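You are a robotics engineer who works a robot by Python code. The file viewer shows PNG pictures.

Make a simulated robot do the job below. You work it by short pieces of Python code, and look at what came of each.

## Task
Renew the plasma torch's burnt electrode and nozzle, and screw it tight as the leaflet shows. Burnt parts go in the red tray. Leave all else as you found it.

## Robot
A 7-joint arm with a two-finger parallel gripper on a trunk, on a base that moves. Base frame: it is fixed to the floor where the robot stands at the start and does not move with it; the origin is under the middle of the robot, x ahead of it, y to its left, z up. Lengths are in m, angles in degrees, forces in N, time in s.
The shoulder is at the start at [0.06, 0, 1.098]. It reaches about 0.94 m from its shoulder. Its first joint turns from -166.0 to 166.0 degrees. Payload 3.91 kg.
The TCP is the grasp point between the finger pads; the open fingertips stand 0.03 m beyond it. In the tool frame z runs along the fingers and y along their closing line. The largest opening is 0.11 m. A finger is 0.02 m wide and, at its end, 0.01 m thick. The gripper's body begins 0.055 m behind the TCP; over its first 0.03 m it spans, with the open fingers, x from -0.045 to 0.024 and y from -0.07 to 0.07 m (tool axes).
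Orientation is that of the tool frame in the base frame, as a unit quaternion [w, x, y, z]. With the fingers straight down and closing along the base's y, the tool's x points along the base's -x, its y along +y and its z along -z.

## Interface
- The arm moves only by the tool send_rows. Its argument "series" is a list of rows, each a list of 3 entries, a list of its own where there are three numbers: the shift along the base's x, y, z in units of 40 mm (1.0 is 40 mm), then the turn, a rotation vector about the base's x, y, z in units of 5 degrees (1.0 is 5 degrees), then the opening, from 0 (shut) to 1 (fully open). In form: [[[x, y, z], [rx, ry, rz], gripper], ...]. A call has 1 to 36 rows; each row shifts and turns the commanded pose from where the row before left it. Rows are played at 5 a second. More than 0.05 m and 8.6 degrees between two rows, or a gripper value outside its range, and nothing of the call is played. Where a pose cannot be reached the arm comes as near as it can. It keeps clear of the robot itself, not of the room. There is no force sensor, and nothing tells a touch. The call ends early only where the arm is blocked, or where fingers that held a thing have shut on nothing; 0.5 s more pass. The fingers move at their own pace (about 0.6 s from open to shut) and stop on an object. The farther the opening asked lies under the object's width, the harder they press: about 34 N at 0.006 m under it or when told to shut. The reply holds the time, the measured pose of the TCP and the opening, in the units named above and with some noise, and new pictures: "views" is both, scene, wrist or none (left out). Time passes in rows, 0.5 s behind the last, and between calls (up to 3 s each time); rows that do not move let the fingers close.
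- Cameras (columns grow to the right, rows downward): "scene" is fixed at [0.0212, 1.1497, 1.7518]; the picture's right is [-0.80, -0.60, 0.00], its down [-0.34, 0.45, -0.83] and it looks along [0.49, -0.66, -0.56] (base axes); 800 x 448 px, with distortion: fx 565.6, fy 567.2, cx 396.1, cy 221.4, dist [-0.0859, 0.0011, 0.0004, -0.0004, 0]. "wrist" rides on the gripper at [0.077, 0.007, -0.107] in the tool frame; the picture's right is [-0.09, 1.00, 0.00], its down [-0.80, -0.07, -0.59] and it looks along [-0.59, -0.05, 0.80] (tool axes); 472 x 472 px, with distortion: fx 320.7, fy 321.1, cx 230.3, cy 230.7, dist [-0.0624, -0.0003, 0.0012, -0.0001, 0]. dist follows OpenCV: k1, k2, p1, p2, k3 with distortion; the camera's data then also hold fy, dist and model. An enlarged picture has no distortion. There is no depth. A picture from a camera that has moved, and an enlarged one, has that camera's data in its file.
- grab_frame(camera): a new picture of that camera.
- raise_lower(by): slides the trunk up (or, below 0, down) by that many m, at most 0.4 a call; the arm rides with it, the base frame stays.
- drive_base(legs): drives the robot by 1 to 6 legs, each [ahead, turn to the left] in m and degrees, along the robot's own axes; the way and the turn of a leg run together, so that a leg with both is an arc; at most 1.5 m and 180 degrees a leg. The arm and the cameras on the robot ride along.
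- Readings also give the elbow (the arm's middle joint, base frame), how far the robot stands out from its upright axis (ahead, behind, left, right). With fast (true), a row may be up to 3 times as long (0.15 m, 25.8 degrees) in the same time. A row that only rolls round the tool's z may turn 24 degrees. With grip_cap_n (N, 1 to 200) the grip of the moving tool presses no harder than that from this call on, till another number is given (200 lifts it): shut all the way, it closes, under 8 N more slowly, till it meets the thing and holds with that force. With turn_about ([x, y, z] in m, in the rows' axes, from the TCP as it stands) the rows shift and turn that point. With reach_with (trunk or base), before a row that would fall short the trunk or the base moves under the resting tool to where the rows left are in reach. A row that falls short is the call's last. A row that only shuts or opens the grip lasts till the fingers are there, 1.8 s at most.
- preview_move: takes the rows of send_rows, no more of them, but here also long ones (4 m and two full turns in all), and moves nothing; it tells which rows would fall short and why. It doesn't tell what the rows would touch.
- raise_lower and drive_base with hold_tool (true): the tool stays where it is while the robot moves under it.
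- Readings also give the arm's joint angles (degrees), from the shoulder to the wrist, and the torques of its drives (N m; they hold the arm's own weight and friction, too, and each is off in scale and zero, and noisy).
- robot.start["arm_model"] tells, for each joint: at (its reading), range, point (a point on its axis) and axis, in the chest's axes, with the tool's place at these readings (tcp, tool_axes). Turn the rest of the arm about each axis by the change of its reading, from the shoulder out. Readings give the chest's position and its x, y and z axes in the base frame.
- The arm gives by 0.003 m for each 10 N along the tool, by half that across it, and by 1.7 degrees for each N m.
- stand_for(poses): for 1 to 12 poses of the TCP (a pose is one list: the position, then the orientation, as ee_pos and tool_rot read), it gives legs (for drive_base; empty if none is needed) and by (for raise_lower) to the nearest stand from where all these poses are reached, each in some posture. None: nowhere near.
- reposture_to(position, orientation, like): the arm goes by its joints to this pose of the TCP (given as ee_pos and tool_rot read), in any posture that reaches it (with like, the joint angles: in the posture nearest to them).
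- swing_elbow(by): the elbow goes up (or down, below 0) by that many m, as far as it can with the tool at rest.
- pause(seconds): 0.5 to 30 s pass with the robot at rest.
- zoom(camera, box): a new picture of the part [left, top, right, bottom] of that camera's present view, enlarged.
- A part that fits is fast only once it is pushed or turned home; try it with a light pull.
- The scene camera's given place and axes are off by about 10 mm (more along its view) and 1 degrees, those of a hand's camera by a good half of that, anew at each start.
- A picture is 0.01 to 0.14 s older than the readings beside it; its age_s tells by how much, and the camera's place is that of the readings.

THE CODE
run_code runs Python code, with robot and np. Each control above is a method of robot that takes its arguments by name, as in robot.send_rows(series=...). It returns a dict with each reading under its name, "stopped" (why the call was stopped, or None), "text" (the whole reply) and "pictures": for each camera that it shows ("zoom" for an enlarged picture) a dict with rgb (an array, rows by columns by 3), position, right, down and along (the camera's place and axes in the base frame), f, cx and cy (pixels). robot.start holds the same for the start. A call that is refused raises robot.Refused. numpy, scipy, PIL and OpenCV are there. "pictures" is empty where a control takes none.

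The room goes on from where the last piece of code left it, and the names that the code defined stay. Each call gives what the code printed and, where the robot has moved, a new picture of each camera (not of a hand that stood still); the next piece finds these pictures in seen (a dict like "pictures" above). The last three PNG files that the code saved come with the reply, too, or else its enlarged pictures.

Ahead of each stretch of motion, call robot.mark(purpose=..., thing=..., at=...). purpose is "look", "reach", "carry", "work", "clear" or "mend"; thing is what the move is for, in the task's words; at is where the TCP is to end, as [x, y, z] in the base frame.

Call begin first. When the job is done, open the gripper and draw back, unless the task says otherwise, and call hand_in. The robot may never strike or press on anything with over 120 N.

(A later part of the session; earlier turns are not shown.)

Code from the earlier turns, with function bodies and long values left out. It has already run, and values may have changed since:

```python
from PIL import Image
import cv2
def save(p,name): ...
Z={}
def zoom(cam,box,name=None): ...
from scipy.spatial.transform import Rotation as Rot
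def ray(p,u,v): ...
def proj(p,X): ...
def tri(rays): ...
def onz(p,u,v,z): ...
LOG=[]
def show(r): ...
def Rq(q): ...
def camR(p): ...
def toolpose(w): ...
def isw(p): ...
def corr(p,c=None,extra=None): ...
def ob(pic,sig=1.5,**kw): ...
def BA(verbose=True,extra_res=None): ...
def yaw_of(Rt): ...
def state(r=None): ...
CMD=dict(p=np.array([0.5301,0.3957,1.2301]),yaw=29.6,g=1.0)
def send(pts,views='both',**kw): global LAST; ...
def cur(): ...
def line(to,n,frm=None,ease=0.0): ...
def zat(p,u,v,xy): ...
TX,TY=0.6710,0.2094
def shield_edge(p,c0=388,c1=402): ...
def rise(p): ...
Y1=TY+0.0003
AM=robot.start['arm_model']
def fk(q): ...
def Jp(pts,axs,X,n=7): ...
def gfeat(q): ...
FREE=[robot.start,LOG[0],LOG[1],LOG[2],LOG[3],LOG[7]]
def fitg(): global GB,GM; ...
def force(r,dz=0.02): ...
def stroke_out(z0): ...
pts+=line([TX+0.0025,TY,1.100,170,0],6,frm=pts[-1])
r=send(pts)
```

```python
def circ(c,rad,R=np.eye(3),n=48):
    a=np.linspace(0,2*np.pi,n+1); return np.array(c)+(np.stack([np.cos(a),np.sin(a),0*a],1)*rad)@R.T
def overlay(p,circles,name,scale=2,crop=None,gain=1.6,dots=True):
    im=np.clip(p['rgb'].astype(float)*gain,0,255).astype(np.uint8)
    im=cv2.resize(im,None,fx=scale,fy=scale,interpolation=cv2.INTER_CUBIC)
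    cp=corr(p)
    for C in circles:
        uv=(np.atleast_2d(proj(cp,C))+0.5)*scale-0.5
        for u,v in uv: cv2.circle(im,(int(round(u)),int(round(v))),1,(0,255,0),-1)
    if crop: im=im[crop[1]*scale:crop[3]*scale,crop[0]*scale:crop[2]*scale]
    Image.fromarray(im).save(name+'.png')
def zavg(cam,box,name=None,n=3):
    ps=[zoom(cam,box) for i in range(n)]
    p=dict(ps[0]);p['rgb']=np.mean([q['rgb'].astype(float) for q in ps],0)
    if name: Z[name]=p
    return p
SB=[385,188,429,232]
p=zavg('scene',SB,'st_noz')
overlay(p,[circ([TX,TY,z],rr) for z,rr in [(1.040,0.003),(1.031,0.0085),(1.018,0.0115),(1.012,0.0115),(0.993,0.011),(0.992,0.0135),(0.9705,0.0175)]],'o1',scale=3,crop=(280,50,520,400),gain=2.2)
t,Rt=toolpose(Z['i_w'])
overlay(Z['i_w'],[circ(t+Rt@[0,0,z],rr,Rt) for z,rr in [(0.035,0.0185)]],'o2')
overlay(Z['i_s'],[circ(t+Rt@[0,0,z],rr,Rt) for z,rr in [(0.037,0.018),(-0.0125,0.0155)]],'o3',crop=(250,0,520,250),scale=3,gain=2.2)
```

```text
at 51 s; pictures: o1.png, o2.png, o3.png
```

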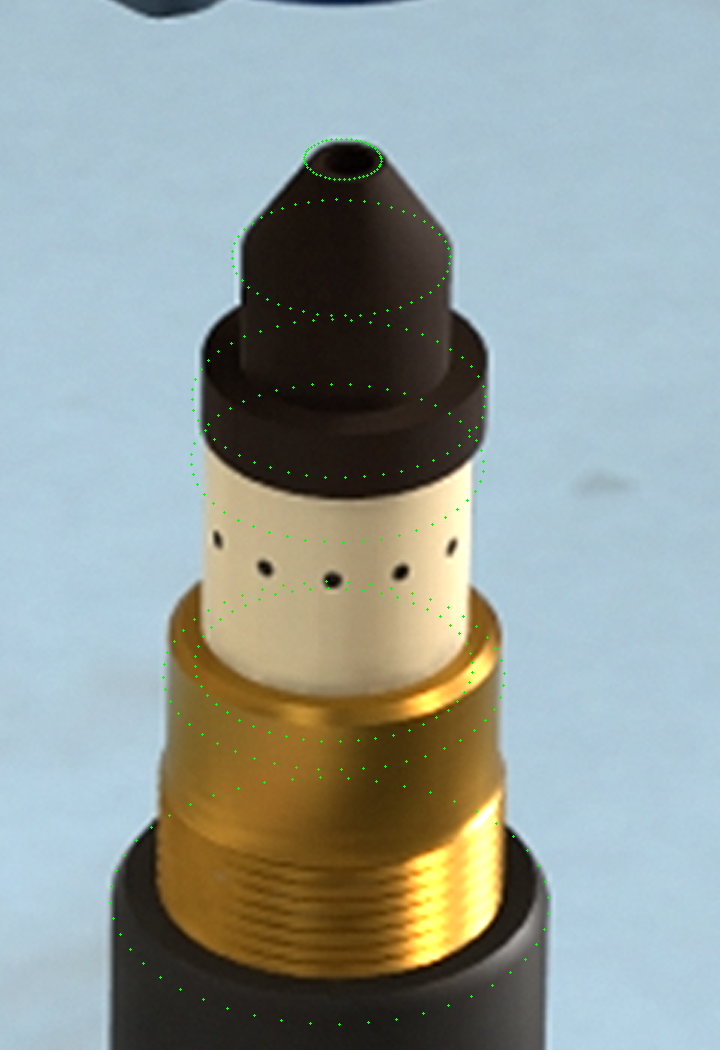

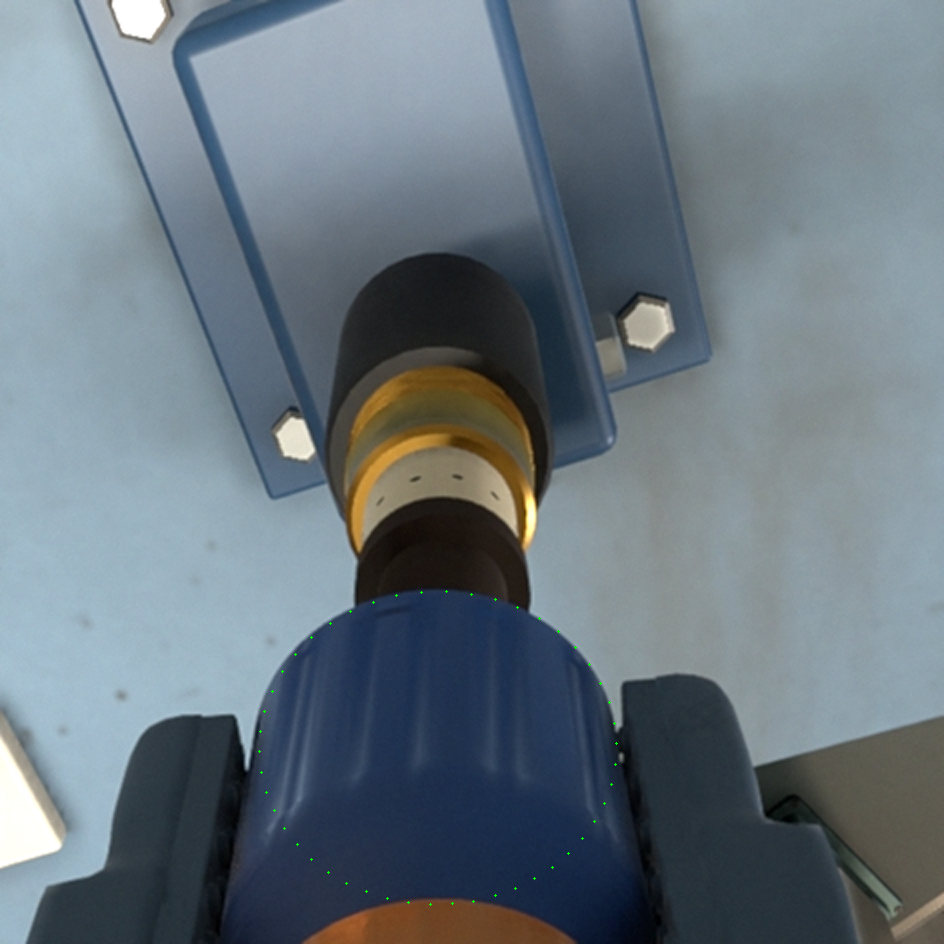

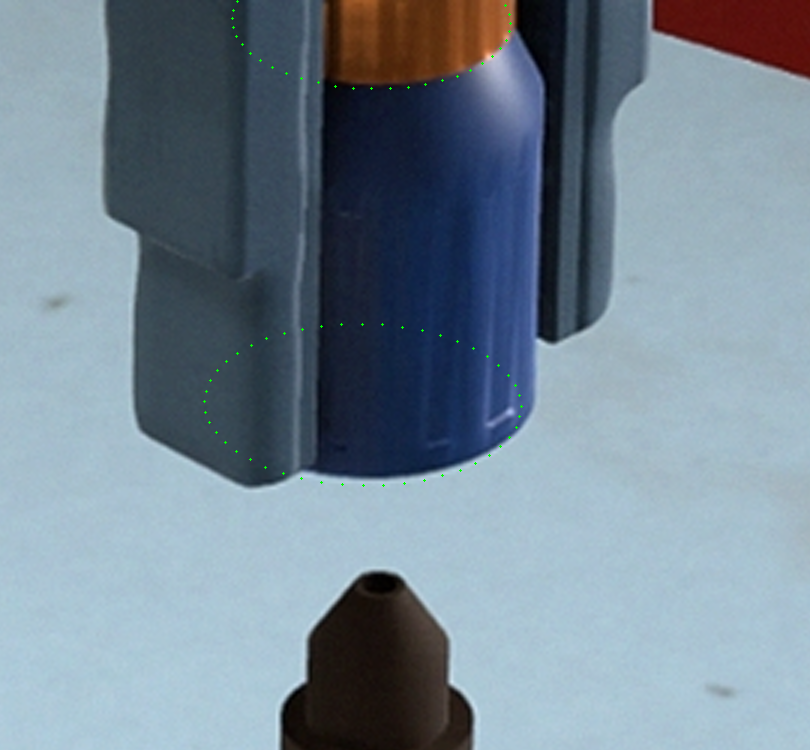

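```python
CMD['p']=CMD['p']+np.array([-0.002,0,0.0005])
def bez(to,n,c0,c1,frm=None,ease=0.8,gdone=0.7,ydone=0.85):
    a=cur() if frm is None else np.array(frm,float); b=np.array(to,float)
    P0,P3=a[:3],b[:3];P1=P0+np.array(c0);P2=P3+np.array(c1)
    u=np.linspace(0,1,400)[:,None]
    C=(1-u)**3*P0+3*u*(1-u)**2*P1+3*u*u*(1-u)*P2+u**3*P3
    L=np.r_[0,np.cumsum(np.linalg.norm(np.diff(C,axis=0),axis=1))];L/=L[-1]
    t=np.arange(1,n+1)/n; s=(1-ease)*t+ease*(1-np.cos(np.pi*t))/2
    return [np.r_[[np.interp(si,L,C[:,k]) for k in range(3)],a[3]+(b[3]-a[3])*min(1,ti/ydone),a[4]+(b[4]-a[4])*min(1,ti/gdone)] for si,ti in zip(s,t)]
YW=112
CAPXY=np.array([0.580,0.560])
robot.mark(purpose='carry',thing='torch retaining cap with shield',at=[0.580,0.560,0.902])
pts=bez([*CAPXY,0.908,YW,0],16,[-0.04,0.15,0.01],[0,0,0.17])
print(np.array(pts))
r=send(pts); print(force(r)[0])
zoom('scene',[310,310,380,380],'j_s');zoom('wrist',[110,60,360,310],'j_w');
```

```text
[[  0.6691   0.2184   1.101  165.7353   0.    ]
 [  0.6649   0.2341   1.1017 161.4706   0.    ]
 [  0.6591   0.2562   1.1021 157.2059   0.    ]
 [  0.6517   0.284    1.1017 152.9412   0.    ]
 [  0.6432   0.3167   1.0996 148.6765   0.    ]
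 [  0.6337   0.3529   1.0952 144.4118   0.    ]
 [  0.6236   0.3914   1.0876 140.1471   0.    ]
 [  0.6135   0.4302   1.0759 135.8824   0.    ]
 [  0.6039   0.4674   1.0593 131.6176   0.    ]
 [  0.5954   0.5003   1.0375 127.3529   0.    ]
 [  0.5887   0.5264   1.0111 123.0882   0.    ]
 [  0.5841   0.5441   0.9828 118.8235   0.    ]
 [  0.5815   0.554    0.9559 114.5588   0.    ]
 [  0.5804   0.5584   0.9336 112.       0.    ]
 [  0.5801   0.5598   0.9173 112.       0.    ]
 [  0.58     0.56     0.908  112.       0.    ]]
t 54.2 pos [0.5783 0.5593 0.9083] cmd [0.58  0.56  0.908] yaw 112.3 cmd 112.0 z-axis [-0.0011 -0.0017 -1.    ] w 0.0372 stopped None
  q [17.9, 42.8, 37.9, 109.7, -39.3, 41.5, -39.4] tau [-0.15, -17.01, 5.95, -7.05, -0.03, -0.05, -0.09] chest [0.1612, 0.2168, 1.097]
  from cam [0.5788 0.5597 0.9068] [-0.0009 -0.0038 -1.    ] 112.5
[-1.0054  0.0012  2.6649]
at 54 s; pictures: scene, wrist, j_s.png, j_w.png
```

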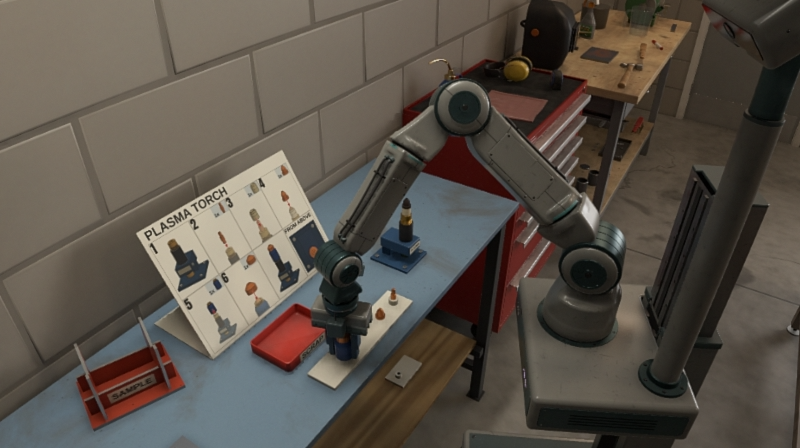

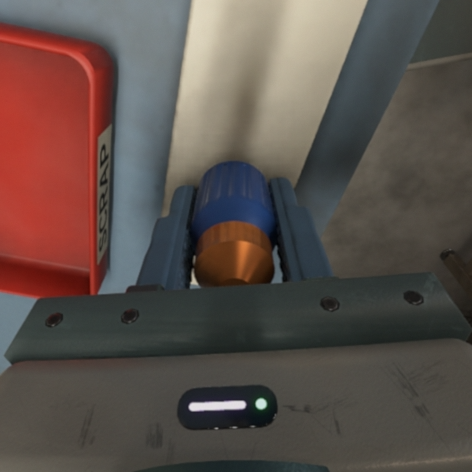

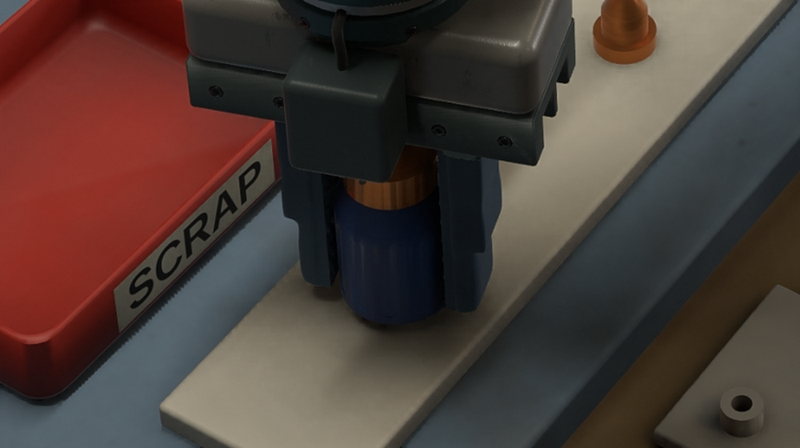

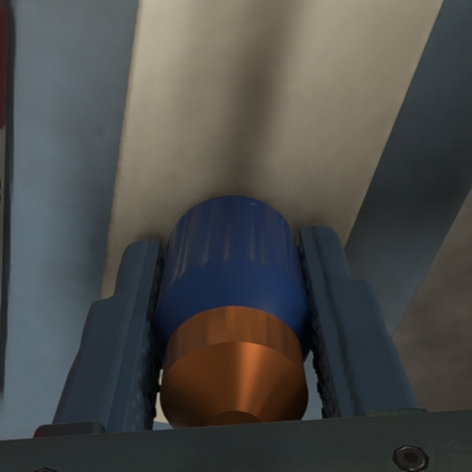

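```python
r=send(line([*CAPXY,0.9010,YW,0],2)); print(force(r)[0])
zoom('scene',[310,310,380,380],'j_s2');
```

```text
t 54.9 pos [0.5794 0.5595 0.9037] cmd [0.58  0.56  0.901] yaw 112.0 cmd 112.0 z-axis [ 0.0017 -0.0011 -1.    ] w 0.0372 stopped None
  q [17.4, 43.2, 37.3, 109.6, -39.6, 40.9, -38.6] tau [-0.9, -13.75, 4.47, -5.7, 0.0, -0.18, -0.08] chest [0.1608, 0.2165, 1.0972]
  from cam [0.5796 0.5595 0.9031] [ 0.0014 -0.0025 -1.    ] 112.0
[-0.9154  0.7109 -5.5623]
at 55 s; pictures: scene, wrist, j_s2.png
```

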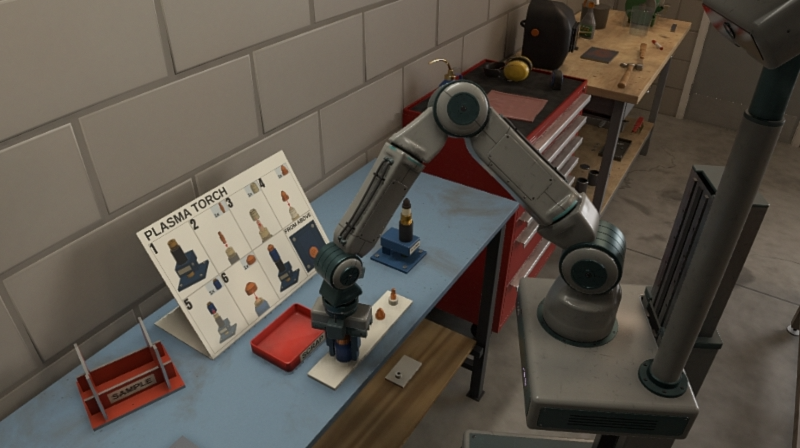

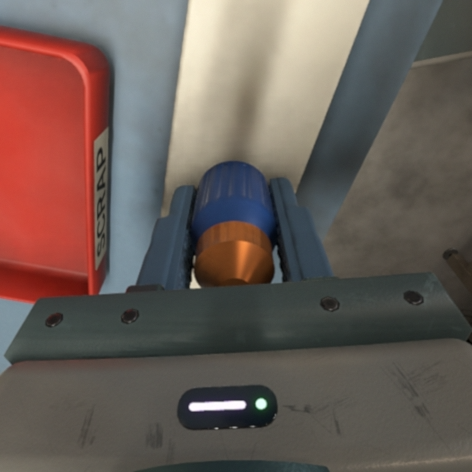

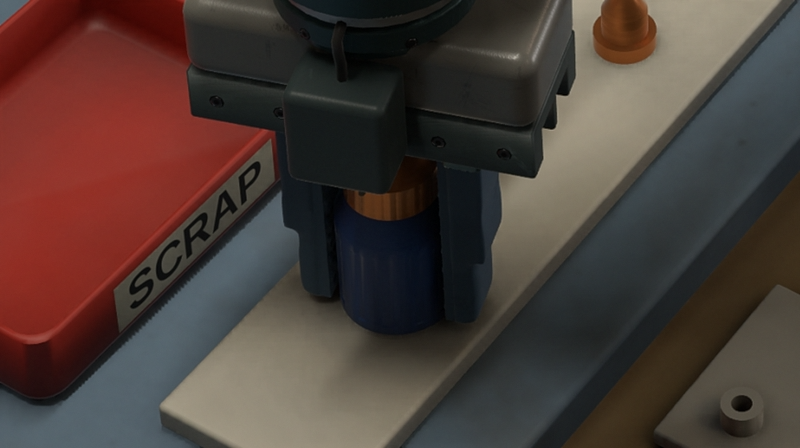

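```python
robot.mark(purpose='clear',thing='torch retaining cap with shield',at=[0.58,0.56,0.903])
r=send([[*CAPXY,0.9030,YW,0.46],[*CAPXY,0.9030,YW,0.46]],views='none')
robot.mark(purpose='reach',thing='burnt nozzle',at=[TX,TY,1.0535])
pts=bez([TX,TY,1.0535,YW,0.46],17,[0,0,0.2],[0,0.0,0.13])
for i,q in enumerate(pts): q[4]=np.interp(i,[6,12],[0.46,0.29])
print(np.array(pts))
r=send(pts); print(force(r)[0])
WB=[170,125,295,250]
zoom('scene',SB,'k_s');zoom('wrist',WB,'k_w');
```

```text
t 55.5 pos [0.5787 0.5611 0.9024] cmd [0.58  0.56  0.903] yaw 112.0 cmd 112.0 z-axis [ 0.0017 -0.0011 -1.    ] w 0.051 stopped None
  q [17.3, 43.2, 37.3, 109.6, -39.6, 40.8, -38.6] tau [-0.15, -16.76, 5.66, -7.01, -0.03, 0.05, -0.05] chest [0.1611, 0.2167, 1.0969]
[[  0.5801   0.5597   0.9123 112.       0.46  ]
 [  0.5805   0.5581   0.9283 112.       0.46  ]
 [  0.5818   0.5532   0.9502 112.       0.46  ]
 [  0.5844   0.5429   0.9765 112.       0.46  ]
 [  0.5889   0.5259   1.0048 112.       0.46  ]
 [  0.5951   0.5017   1.0327 112.       0.46  ]
 [  0.603    0.4712   1.0583 112.       0.46  ]
 [  0.6122   0.436    1.0801 112.       0.4317]
 [  0.6221   0.3978   1.0974 112.       0.4033]
 [  0.6323   0.3584   1.1094 112.       0.375 ]
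 [  0.6424   0.3196   1.1158 112.       0.3467]
 [  0.6518   0.2833   1.116  112.       0.3183]
 [  0.66     0.2517   1.1093 112.       0.29  ]
 [  0.6662   0.2278   1.0958 112.       0.29  ]
 [  0.6697   0.2145   1.0782 112.       0.29  ]
 [  0.6708   0.21     1.0628 112.       0.29  ]
 [  0.671    0.2094   1.0535 112.       0.29  ]]
t 59.4 pos [0.6702 0.2087 1.0525] cmd [0.671  0.2094 1.0535] yaw 112.0 cmd 112.0 z-axis [ 0.0006  0.0044 -1.    ] w 0.0316 stopped None
  q [72.5, 26.1, 48.2, 108.9, -23.2, 55.3, -96.2] tau [-0.65, -12.37, 4.07, -9.98, -0.13, -0.15, 0.02] chest [0.1611, 0.2167, 1.0973]
  from cam [0.6696 0.2089 1.0517] [ 0.0003  0.0039 -1.    ] 112.1
[0.594  0.2017 0.6167]
at 59 s; pictures: scene, wrist, k_s.png, k_w.png
```

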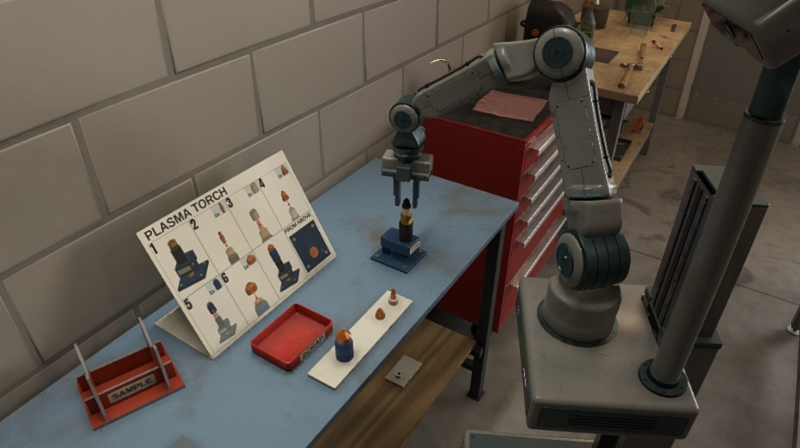

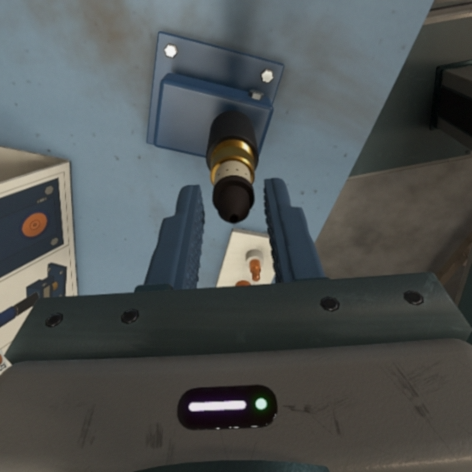

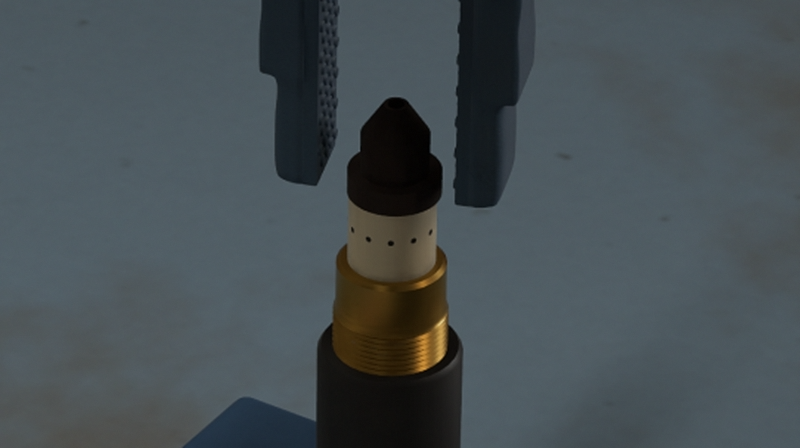

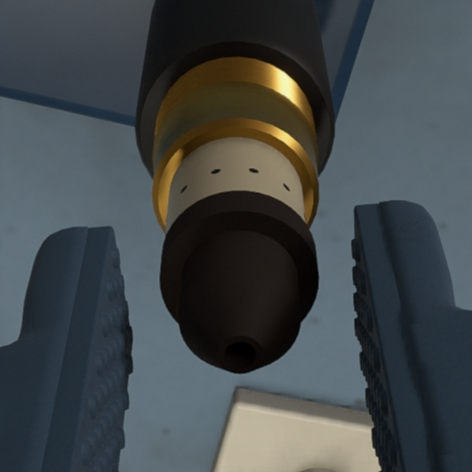

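```python
def tipcorners(t,Rt,w): return np.array([t+Rt@[sx*0.0094,sy*w/2,0.03] for sy in (1,-1) for sx in np.linspace(-1,1,7)])
t,Rt=toolpose(Z['k_w'])
STK=[(1.040,0.003),(1.022,0.01125),(1.016,0.01125),(0.997,0.0105),(0.996,0.013),(0.9705,0.0175)]
C=[circ([TX,TY,z],rr) for z,rr in STK]+[tipcorners(t,Rt,0.0319)]
overlay(Z['k_s'],C,'o1',scale=3,crop=(250,50,550,350),gain=2.5)
overlay(Z['k_w'],C,'o2',gain=2)
```

```text
at 59 s; pictures: o1.png, o2.png
```

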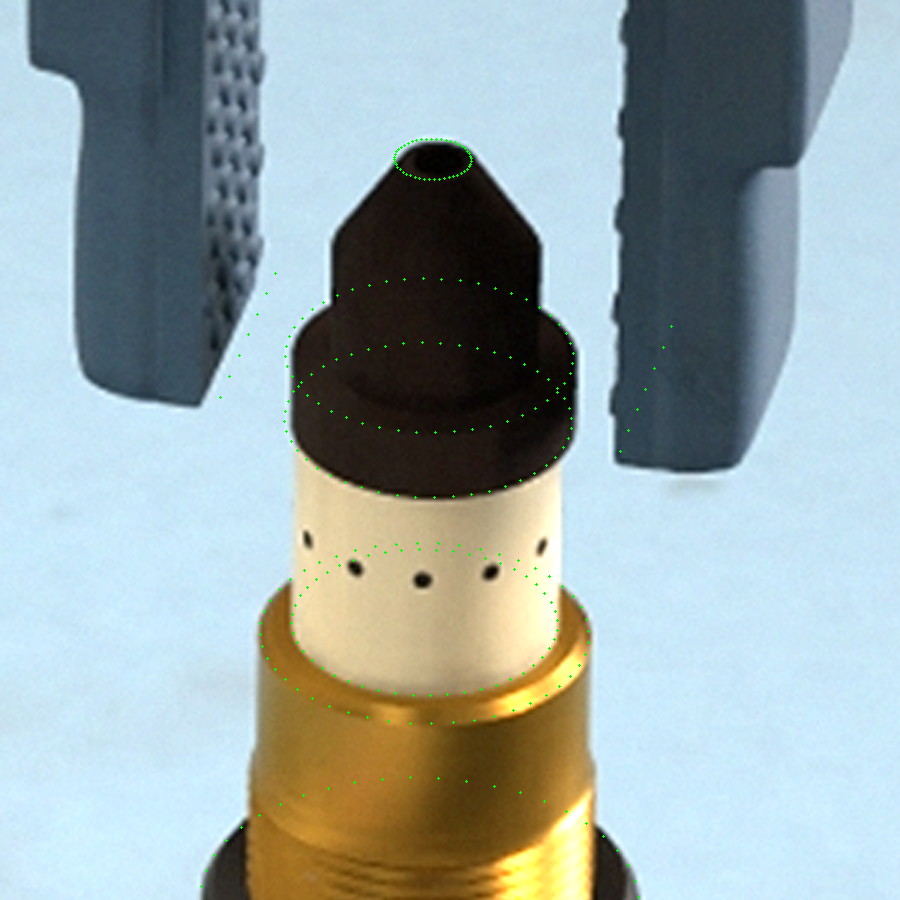

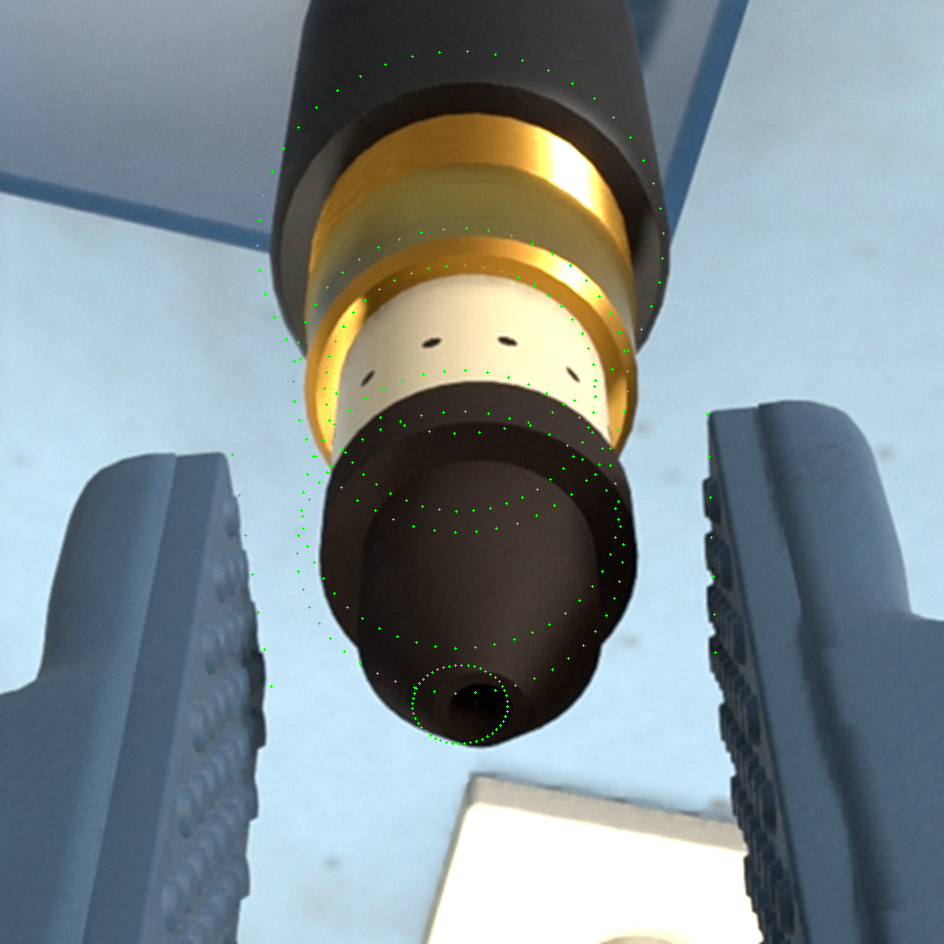

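```python
robot.mark(purpose='reach',thing='burnt nozzle',at=[TX,TY,1.0555])
r=send([[TX,TY,1.0555,YW,0.23],[TX,TY,1.0555,YW,0.0]],grip_cap_n=20); print(force(r)[0])
zavg('scene',SB,'noz_seat_s');zavg('wrist',WB,'noz_seat_w')
if 0.012<r['gripper_width']<0.024:
    robot.mark(purpose='carry',thing='burnt nozzle to the red tray',at=[0.695,0.575,0.90])
    r=send(line([TX,TY,1.090,YW,0],5,ease=0.7)); print(force(r)[0])
    zoom('scene',SB,'l_s');zoom('wrist',[160,100,305,245],'l_w');
```

```text
t 60.2 pos [0.6712 0.2098 1.0554] cmd [0.671  0.2094 1.0555] yaw 112.0 cmd 112.0 z-axis [ 0.0017  0.0061 -1.    ] w 0.0209 stopped None
  q [72.6, 25.9, 48.3, 108.8, -23.0, 55.5, -96.3] tau [-0.51, -12.1, 4.01, -10.03, -0.16, 0.05, -0.09] chest [0.1612, 0.2167, 1.0973]
  from cam [0.6708 0.2098 1.0541] [ 0.0019  0.0048 -1.    ] 112.2
[-0.0299 -0.0837  0.6639]
t 61.6 pos [0.6708 0.2093 1.0892] cmd [0.671  0.2094 1.09  ] yaw 112.0 cmd 112.0 z-axis [ 0.0006  0.0044 -1.    ] w 0.0209 stopped None
  q [74.2, 23.0, 50.0, 106.2, -19.9, 60.1, -98.9] tau [-0.29, -12.35, 4.17, -10.02, -0.01, 0.04, -0.07] chest [0.1612, 0.2166, 1.0973]
  from cam [0.6704 0.2094 1.0898] [ 0.0017  0.0035 -1.    ] 112.2
[-0.6664  0.3849  2.004 ]
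at 62 s; pictures: scene, wrist, l_s.png, l_w.png
```

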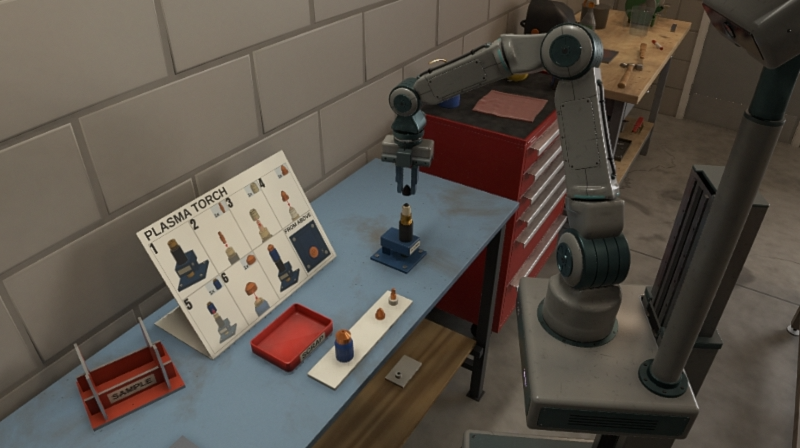

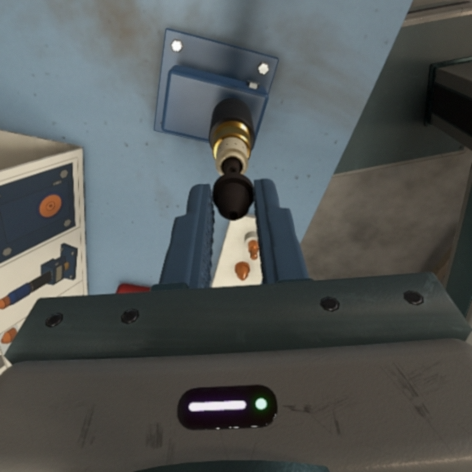

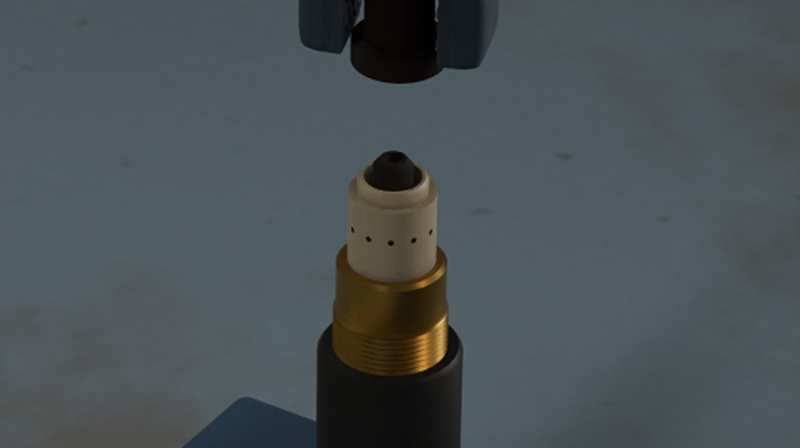

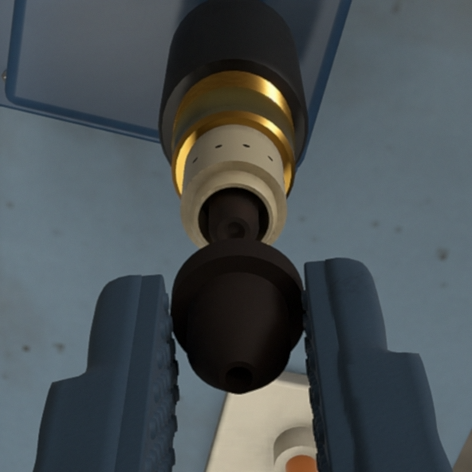

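```python
zavg('scene',SB,'st_ring')
cs=[onz(corr(Z['a_tray']),u,v,0.879) for u,v in [(102,201),(349,287),(253,428),(28,357)]]
print(np.array(cs),np.mean(cs,0))
cs2=[onz(corr(Z['leaf']),u,v,0.879) for u,v in [(591,355),(494,447),(420,397),(514,319)]]
print(np.array(cs2),np.mean(cs2,0))
TC=np.mean(cs,0)[:2]
N1=TC+[0.0,0.022]
robot.mark(purpose='carry',thing='burnt nozzle to the red tray',at=[float(N1[0]),float(N1[1]),0.904])
pts=bez([*N1,0.904,YW,0],16,[0,0.15,0.02],[0,0,0.16])
r=send(pts); print(force(r)[0])
zoom('scene',[245,290,340,380],'m_s');
```

```text
[[0.6545 0.5075 0.879 ]
 [0.6454 0.6582 0.879 ]
 [0.7556 0.6663 0.879 ]
 [0.7633 0.5156 0.879 ]] [0.7047 0.5869 0.879 ]
[[0.6541 0.5015 0.879 ]
 [0.6464 0.6599 0.879 ]
 [0.7595 0.6572 0.879 ]
 [0.7651 0.5094 0.879 ]] [0.7063 0.582  0.879 ]
t 65.2 pos [0.7034 0.6084 0.904 ] cmd [0.7047 0.6089 0.904 ] yaw 112.0 cmd 112.0 z-axis [ 0.0017  0.0061 -1.    ] w 0.0209 stopped None
  q [15.2, 57.2, 37.6, 79.7, -38.1, 55.8, -51.5] tau [-0.44, -21.25, 6.49, -8.1, -0.09, -0.1, 0.0] chest [0.1614, 0.2155, 1.0984]
  from cam [0.7025 0.6075 0.9017] [ 0.0011  0.0036 -1.    ] 112.1
[-0.3915  0.3376  0.3518]
at 65 s; pictures: scene, wrist, m_s.png
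```

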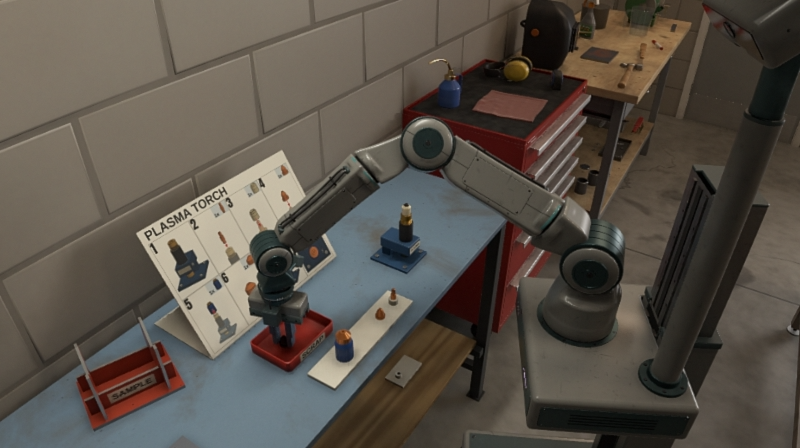

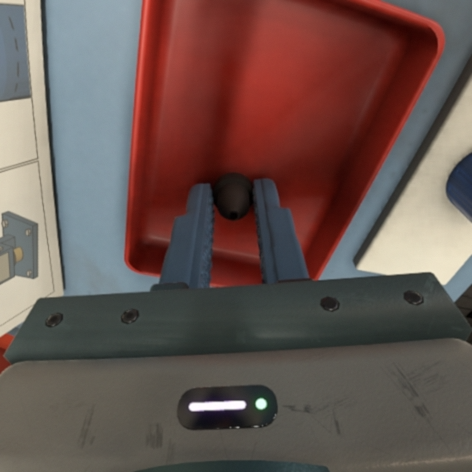

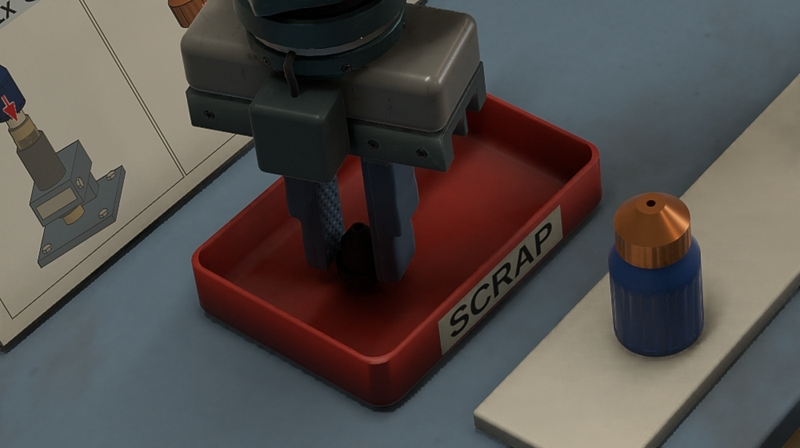

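```python
r=send([[*N1,0.9015,YW,0]],views='none'); print(force(r)[0])
robot.mark(purpose='clear',thing='burnt nozzle',at=[float(N1[0]),float(N1[1]),0.9015])
r=send([[*N1,0.9015,YW,0.31]],views='none')
robot.mark(purpose='reach',thing='swirl ring',at=[TX,TY,1.035])
pts=bez([TX+0.0006,TY+0.0003,1.035,YW,0.31],17,[0,0,0.18],[0,0.0,0.14])
r=send(pts); print(force(r)[0])
zoom('scene',SB,'n_s');zoom('wrist',WB,'n_w');
```

```text
t 65.8 pos [0.7031 0.6083 0.9005] cmd [0.7047 0.6089 0.9015] yaw 112.0 cmd 112.0 z-axis [ 0.0006  0.0044 -1.    ] w 0.0209 stopped None
  q [15.2, 57.4, 37.5, 79.6, -38.1, 55.6, -51.5] tau [-0.42, -21.11, 6.7, -8.21, -0.08, -0.05, -0.02] chest [0.1615, 0.2156, 1.0984]
[-0.5218  0.3247  0.3471]
t 66.3 pos [0.703  0.6084 0.9005] cmd [0.7047 0.6089 0.9015] yaw 112.0 cmd 112.0 z-axis [ 0.0006  0.0044 -1.    ] w 0.0339 stopped None
  q [15.1, 57.4, 37.5, 79.6, -38.1, 55.6, -51.5] tau [-0.37, -21.11, 6.53, -8.08, -0.07, -0.06, -0.03] chest [0.1613, 0.2155, 1.0984]
t 70.1 pos [0.6712 0.2097 1.0352] cmd [0.6716 0.2097 1.035 ] yaw 112.0 cmd 112.0 z-axis [-0.0033  0.0022 -1.    ] w 0.0339 stopped None
  q [70.9, 27.7, 46.7, 109.9, -24.9, 53.2, -94.6] tau [-0.72, -12.52, 4.13, -9.57, -0.13, -0.15, 0.02] chest [0.1613, 0.2154, 1.0986]
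  from cam [0.6708 0.211  1.0341] [-0.0035  0.0009 -1.    ] 112.1
[ 0.616   0.2833 -0.0966]
at 70 s; pictures: scene, wrist, n_s.png, n_w.png
```

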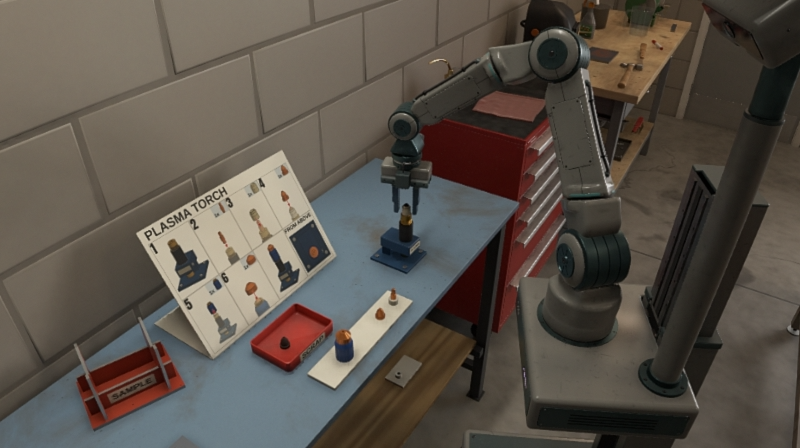

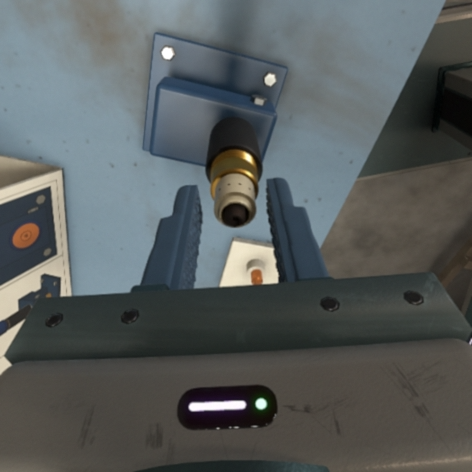

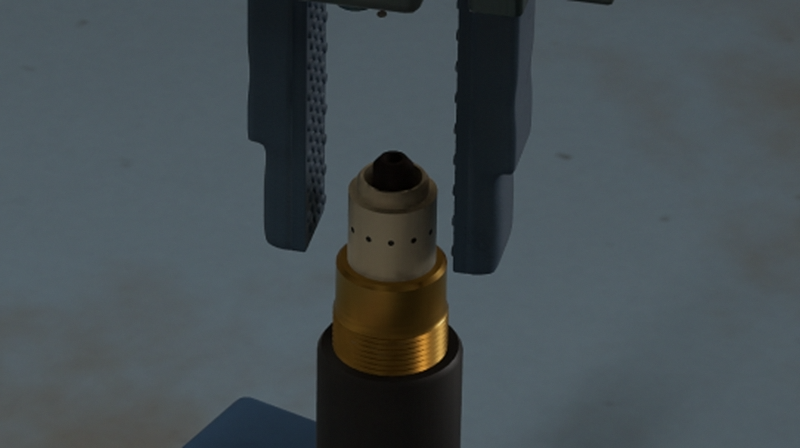

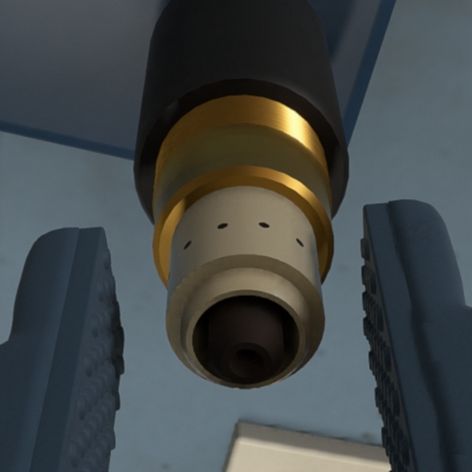

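```python
r=send([[TX,TY,1.035,YW,0.24],[TX,TY,1.035,YW,0.0]]); print(force(r)[0])
zavg('scene',SB,'ring_seat_s');zavg('wrist',WB,'ring_seat_w')
save(Z['ring_seat_w'],'o1.png')
RINGXY=np.array([0.586,0.482])
if 0.018<r['gripper_width']<0.023:
    robot.mark(purpose='carry',thing='swirl ring to the white strip',at=[0.586,0.482,0.905])
    r=send(line([TX,TY,1.075,YW,0],6,ease=0.7)); print(force(r)[0])
    zoom('scene',SB,'p_s');zoom('wrist',[160,100,305,245],'p_w');
```

```text
t 71.1 pos [0.6703 0.2086 1.0345] cmd [0.671  0.2094 1.035 ] yaw 112.0 cmd 112.0 z-axis [-0.0033  0.0022 -1.    ] w 0.0198 stopped None
  q [71.0, 27.6, 46.7, 110.0, -24.9, 53.1, -94.7] tau [-0.46, -12.64, 4.45, -9.42, -0.08, -0.08, -0.02] chest [0.1613, 0.2154, 1.0986]
  from cam [0.6706 0.2089 1.0345] [-0.005   0.0007 -1.    ] 112.1
[0.1571 0.3974 0.4328]
t 72.6 pos [0.6708 0.2095 1.0745] cmd [0.671  0.2094 1.075 ] yaw 112.0 cmd 112.0 z-axis [-0.0033  0.0022 -1.    ] w 0.0195 stopped None
  q [73.0, 24.1, 48.8, 107.3, -21.2, 58.2, -97.8] tau [-0.26, -11.79, 4.21, -10.28, -0.05, 0.03, -0.04] chest [0.1613, 0.2154, 1.0986]
  from cam [0.6707 0.2095 1.073 ] [-0.0019 -0.0012 -1.    ] 112.1
[-0.1273  0.2528  0.914 ]
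at 73 s; pictures: scene, wrist, o1.png, p_s.png, p_w.png
```

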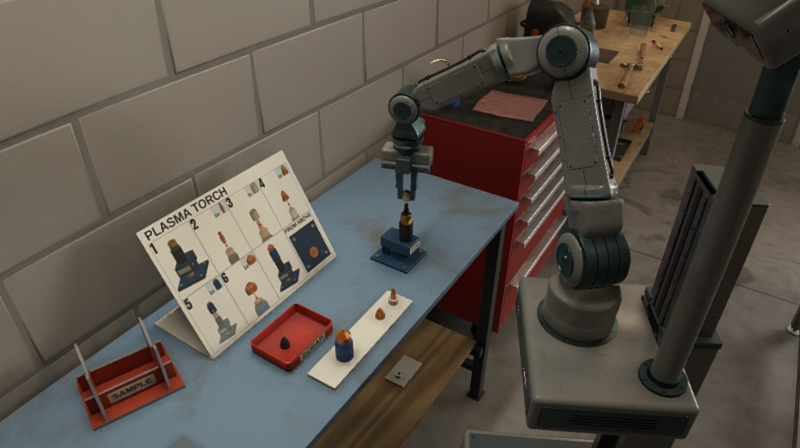

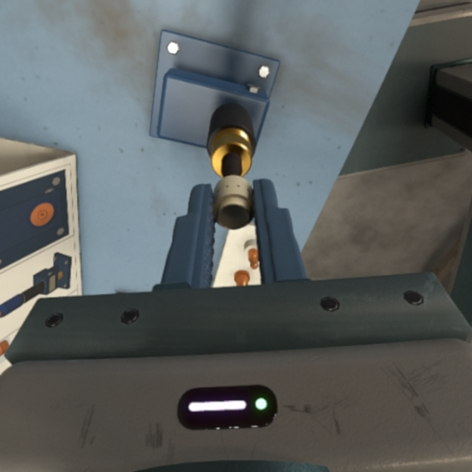

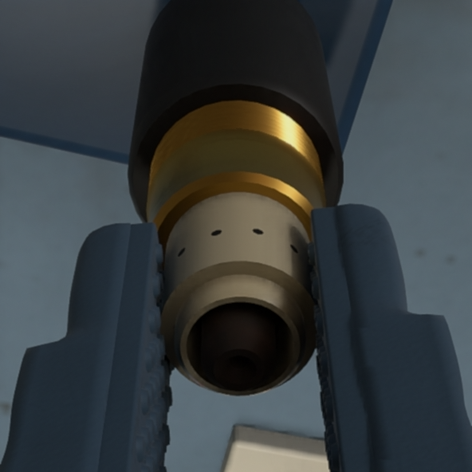

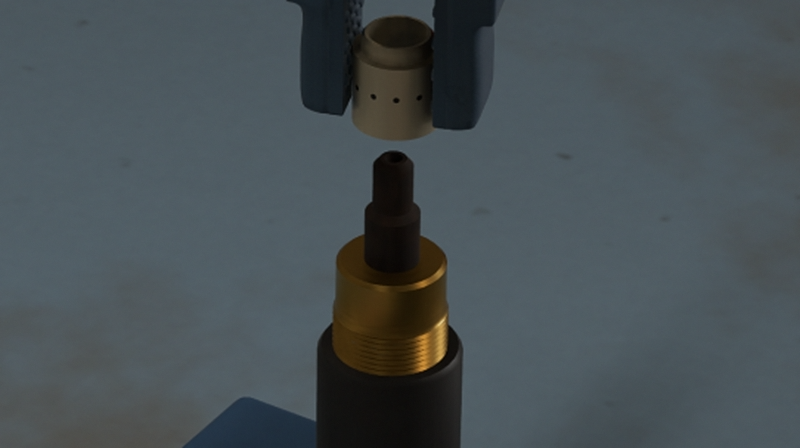

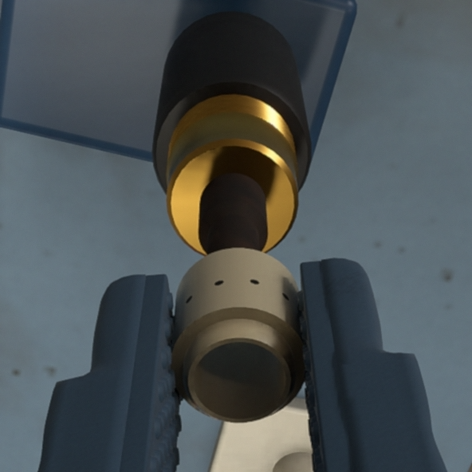

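```python
zavg('scene',SB,'st_el')
pts=bez([*RINGXY,0.908,YW,0],15,[-0.03,0.10,0.02],[0,0,0.16])+[[*RINGXY,0.9040,YW,0]]
r=send(pts); print(force(r)[0])
zoom('scene',[335,300,395,350],'q_s');zoom('wrist',WB,'q_w');
```

```text
t 76.2 pos [0.5849 0.483  0.9045] cmd [0.586 0.482 0.904] yaw 112.0 cmd 112.0 z-axis [-0.0033  0.0022 -1.    ] w 0.0195 stopped None
  q [27.4, 39.0, 37.5, 118.0, -40.1, 36.4, -44.9] tau [-0.8, -13.33, 4.07, -6.38, -0.14, -0.2, 0.02] chest [0.1611, 0.2153, 1.0979]
  from cam [0.5843 0.482  0.9039] [-0.0011  0.0009 -1.    ] 112.1
[ 0.1023  0.7382 -3.4098]
at 76 s; pictures: scene, wrist, q_s.png, q_w.png
```

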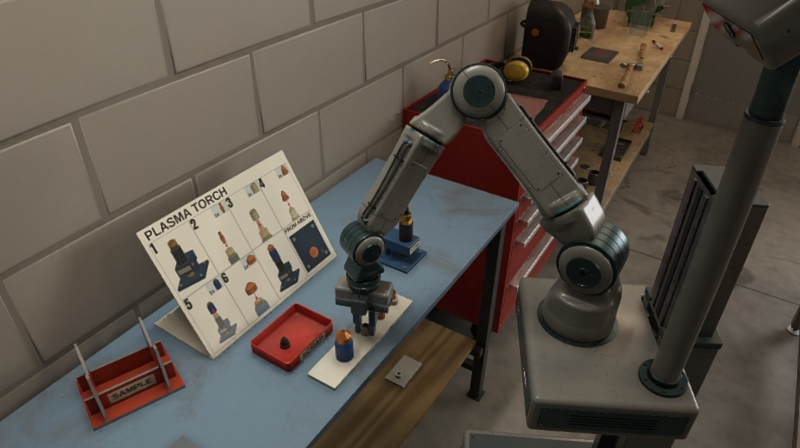

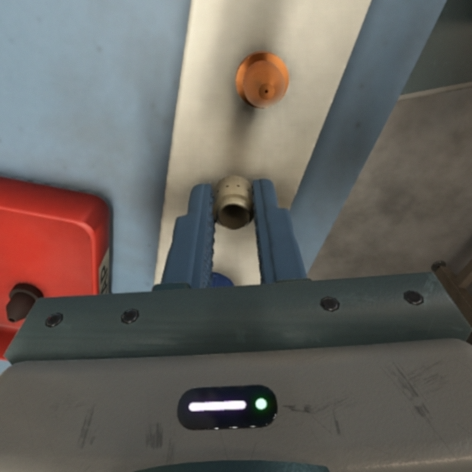

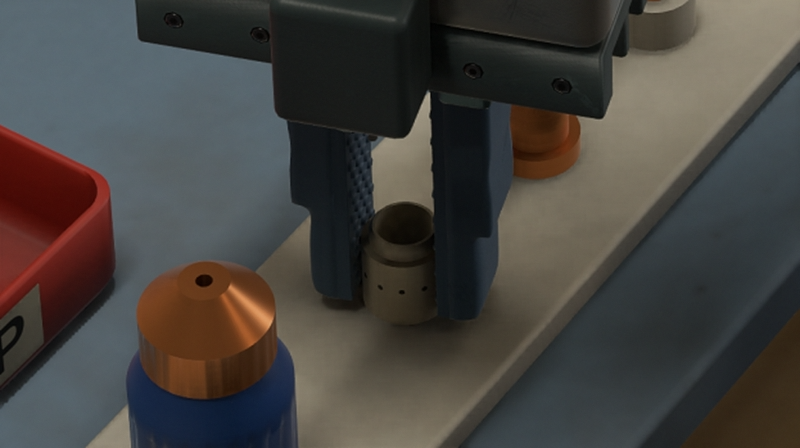

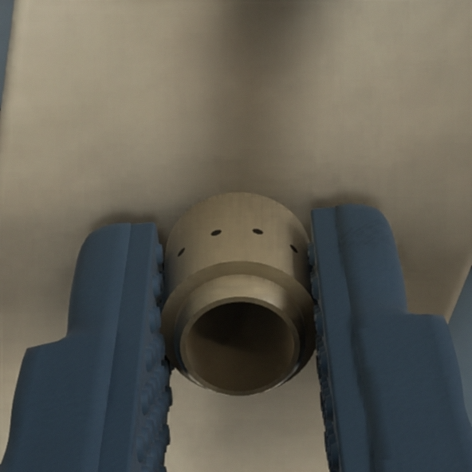

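```python
zoom('wrist',[220,40,305,125],'q_noz')
robot.mark(purpose='clear',thing='swirl ring',at=[0.586,0.482,0.9045])
r=send([[*RINGXY,0.9045,YW,0.31]],views='none')
robot.mark(purpose='reach',thing='burnt electrode',at=[TX,TY,1.033])
pts=bez([TX,TY,1.033,YW,0.31],16,[0,0,0.17],[0,0.0,0.13])
for i,q in enumerate(pts): q[4]=np.interp(i,[5,10],[0.31,0.24])
r=send(pts); print(force(r)[0])
zoom('scene',SB,'r_s');zoom('wrist',WB,'r_w');
```

```text
t 76.8 pos [0.5847 0.483  0.9043] cmd [0.586  0.482  0.9045] yaw 112.0 cmd 112.0 z-axis [-0.0028 -0.0005 -1.    ] w 0.0339 stopped None
  q [27.4, 39.0, 37.5, 118.0, -40.1, 36.4, -44.9] tau [-0.21, -15.39, 5.04, -6.61, -0.06, -0.04, -0.07] chest [0.1604, 0.2159, 1.0974]
t 80.4 pos [0.6689 0.2091 1.032 ] cmd [0.671  0.2094 1.033 ] yaw 112.2 cmd 112.0 z-axis [ 0.0006  0.0044 -1.    ] w 0.028 stopped None
  q [71.8, 27.8, 47.4, 110.6, -25.3, 52.5, -94.5] tau [-0.44, -13.31, 4.6, -8.89, -0.08, -0.14, 0.01] chest [0.1606, 0.2159, 1.0979]
  from cam [0.6698 0.2085 1.0314] [ 0.0003  0.0037 -1.    ] 112.2
[-0.0998  0.4906  1.3371]
at 80 s; pictures: scene, wrist, q_noz.png, r_s.png, r_w.png
```

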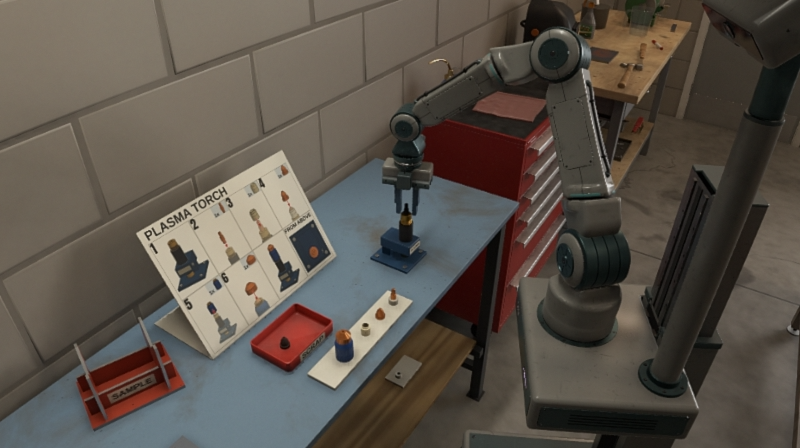

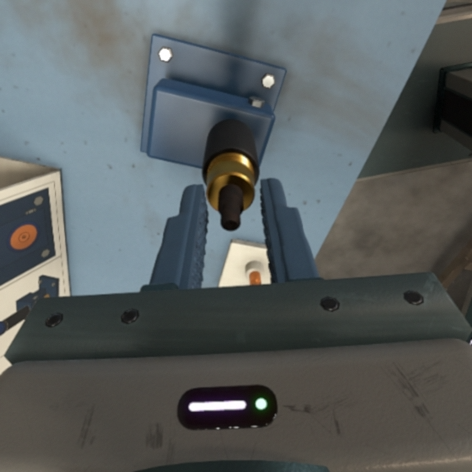

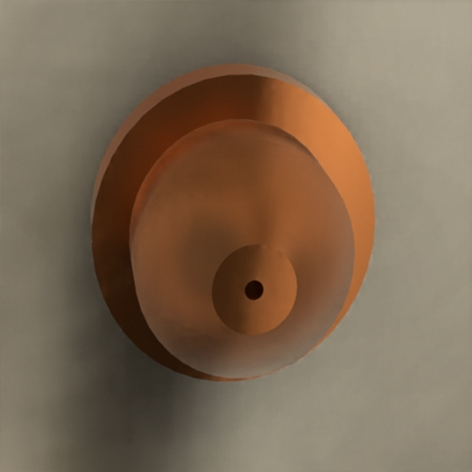

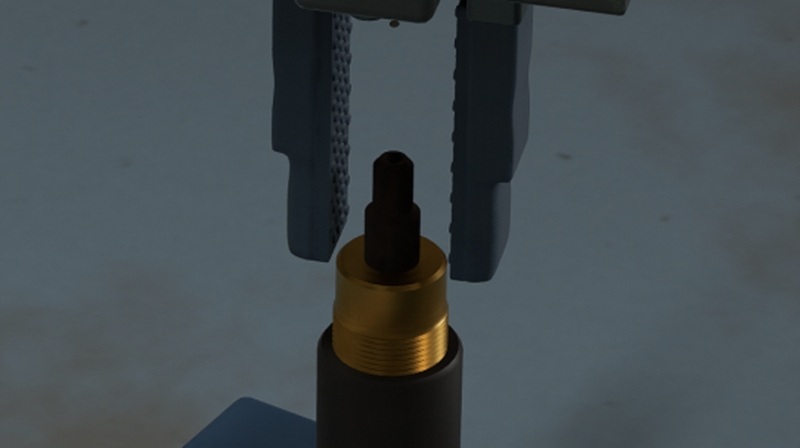

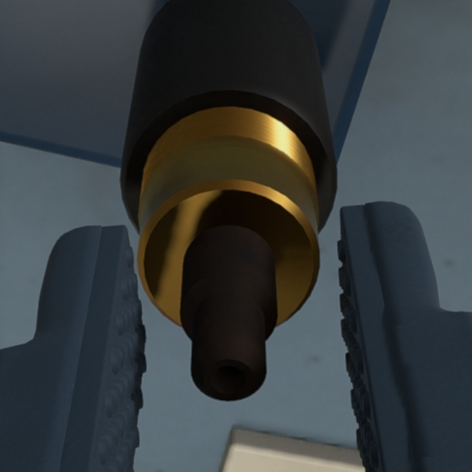

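```python
XE,YE=TX+0.0010,TY+0.0005
r=send([[XE,YE,1.034,YW,0.17],[XE,YE,1.034,YW,0.0]],grip_cap_n=30); print(force(r)[0])
zavg('scene',SB,'el_seat_s');zavg('wrist',WB,'el_seat_w')
save(Z['el_seat_w'],'o1.png')
if 0.009<r['gripper_width']<0.015:
    robot.mark(purpose='work',thing='pull out the burnt electrode',at=[XE,YE,1.06])
    r=send(line([XE,YE,1.039,YW,0],2)); print(force(r)[0])
    zoom('scene',SB,'s_s');zoom('wrist',WB,'s_w');
```

```text
t 81.3 pos [0.6707 0.2093 1.0334] cmd [0.672  0.2099 1.034 ] yaw 112.2 cmd 112.0 z-axis [ 0.0022  0.0033 -1.    ] w 0.0119 stopped None
  q [71.6, 27.8, 47.4, 110.2, -25.2, 52.8, -94.4] tau [0.02, -13.22, 4.58, -8.58, -0.06, -0.07, -0.08] chest [0.1605, 0.2159, 1.0978]
  from cam [0.67   0.2095 1.0338] [ 0.0011  0.0016 -1.    ] 112.1
[-0.4977  0.2476  0.9545]
t 82.1 pos [0.6705 0.209  1.0385] cmd [0.672  0.2099 1.039 ] yaw 112.0 cmd 112.0 z-axis [ 0.0017  0.0061 -1.    ] w 0.0119 stopped None
  q [71.9, 27.4, 47.7, 110.0, -24.8, 53.4, -94.8] tau [-0.14, -13.42, 4.95, -9.86, -0.01, 0.04, -0.08] chest [0.1606, 0.2159, 1.0978]
  from cam [0.6704 0.2101 1.0372] [ 0.0023  0.0027 -1.    ] 112.1
[-0.5201  0.395   3.1593]
at 82 s; pictures: scene, wrist, o1.png, s_s.png, s_w.png
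```

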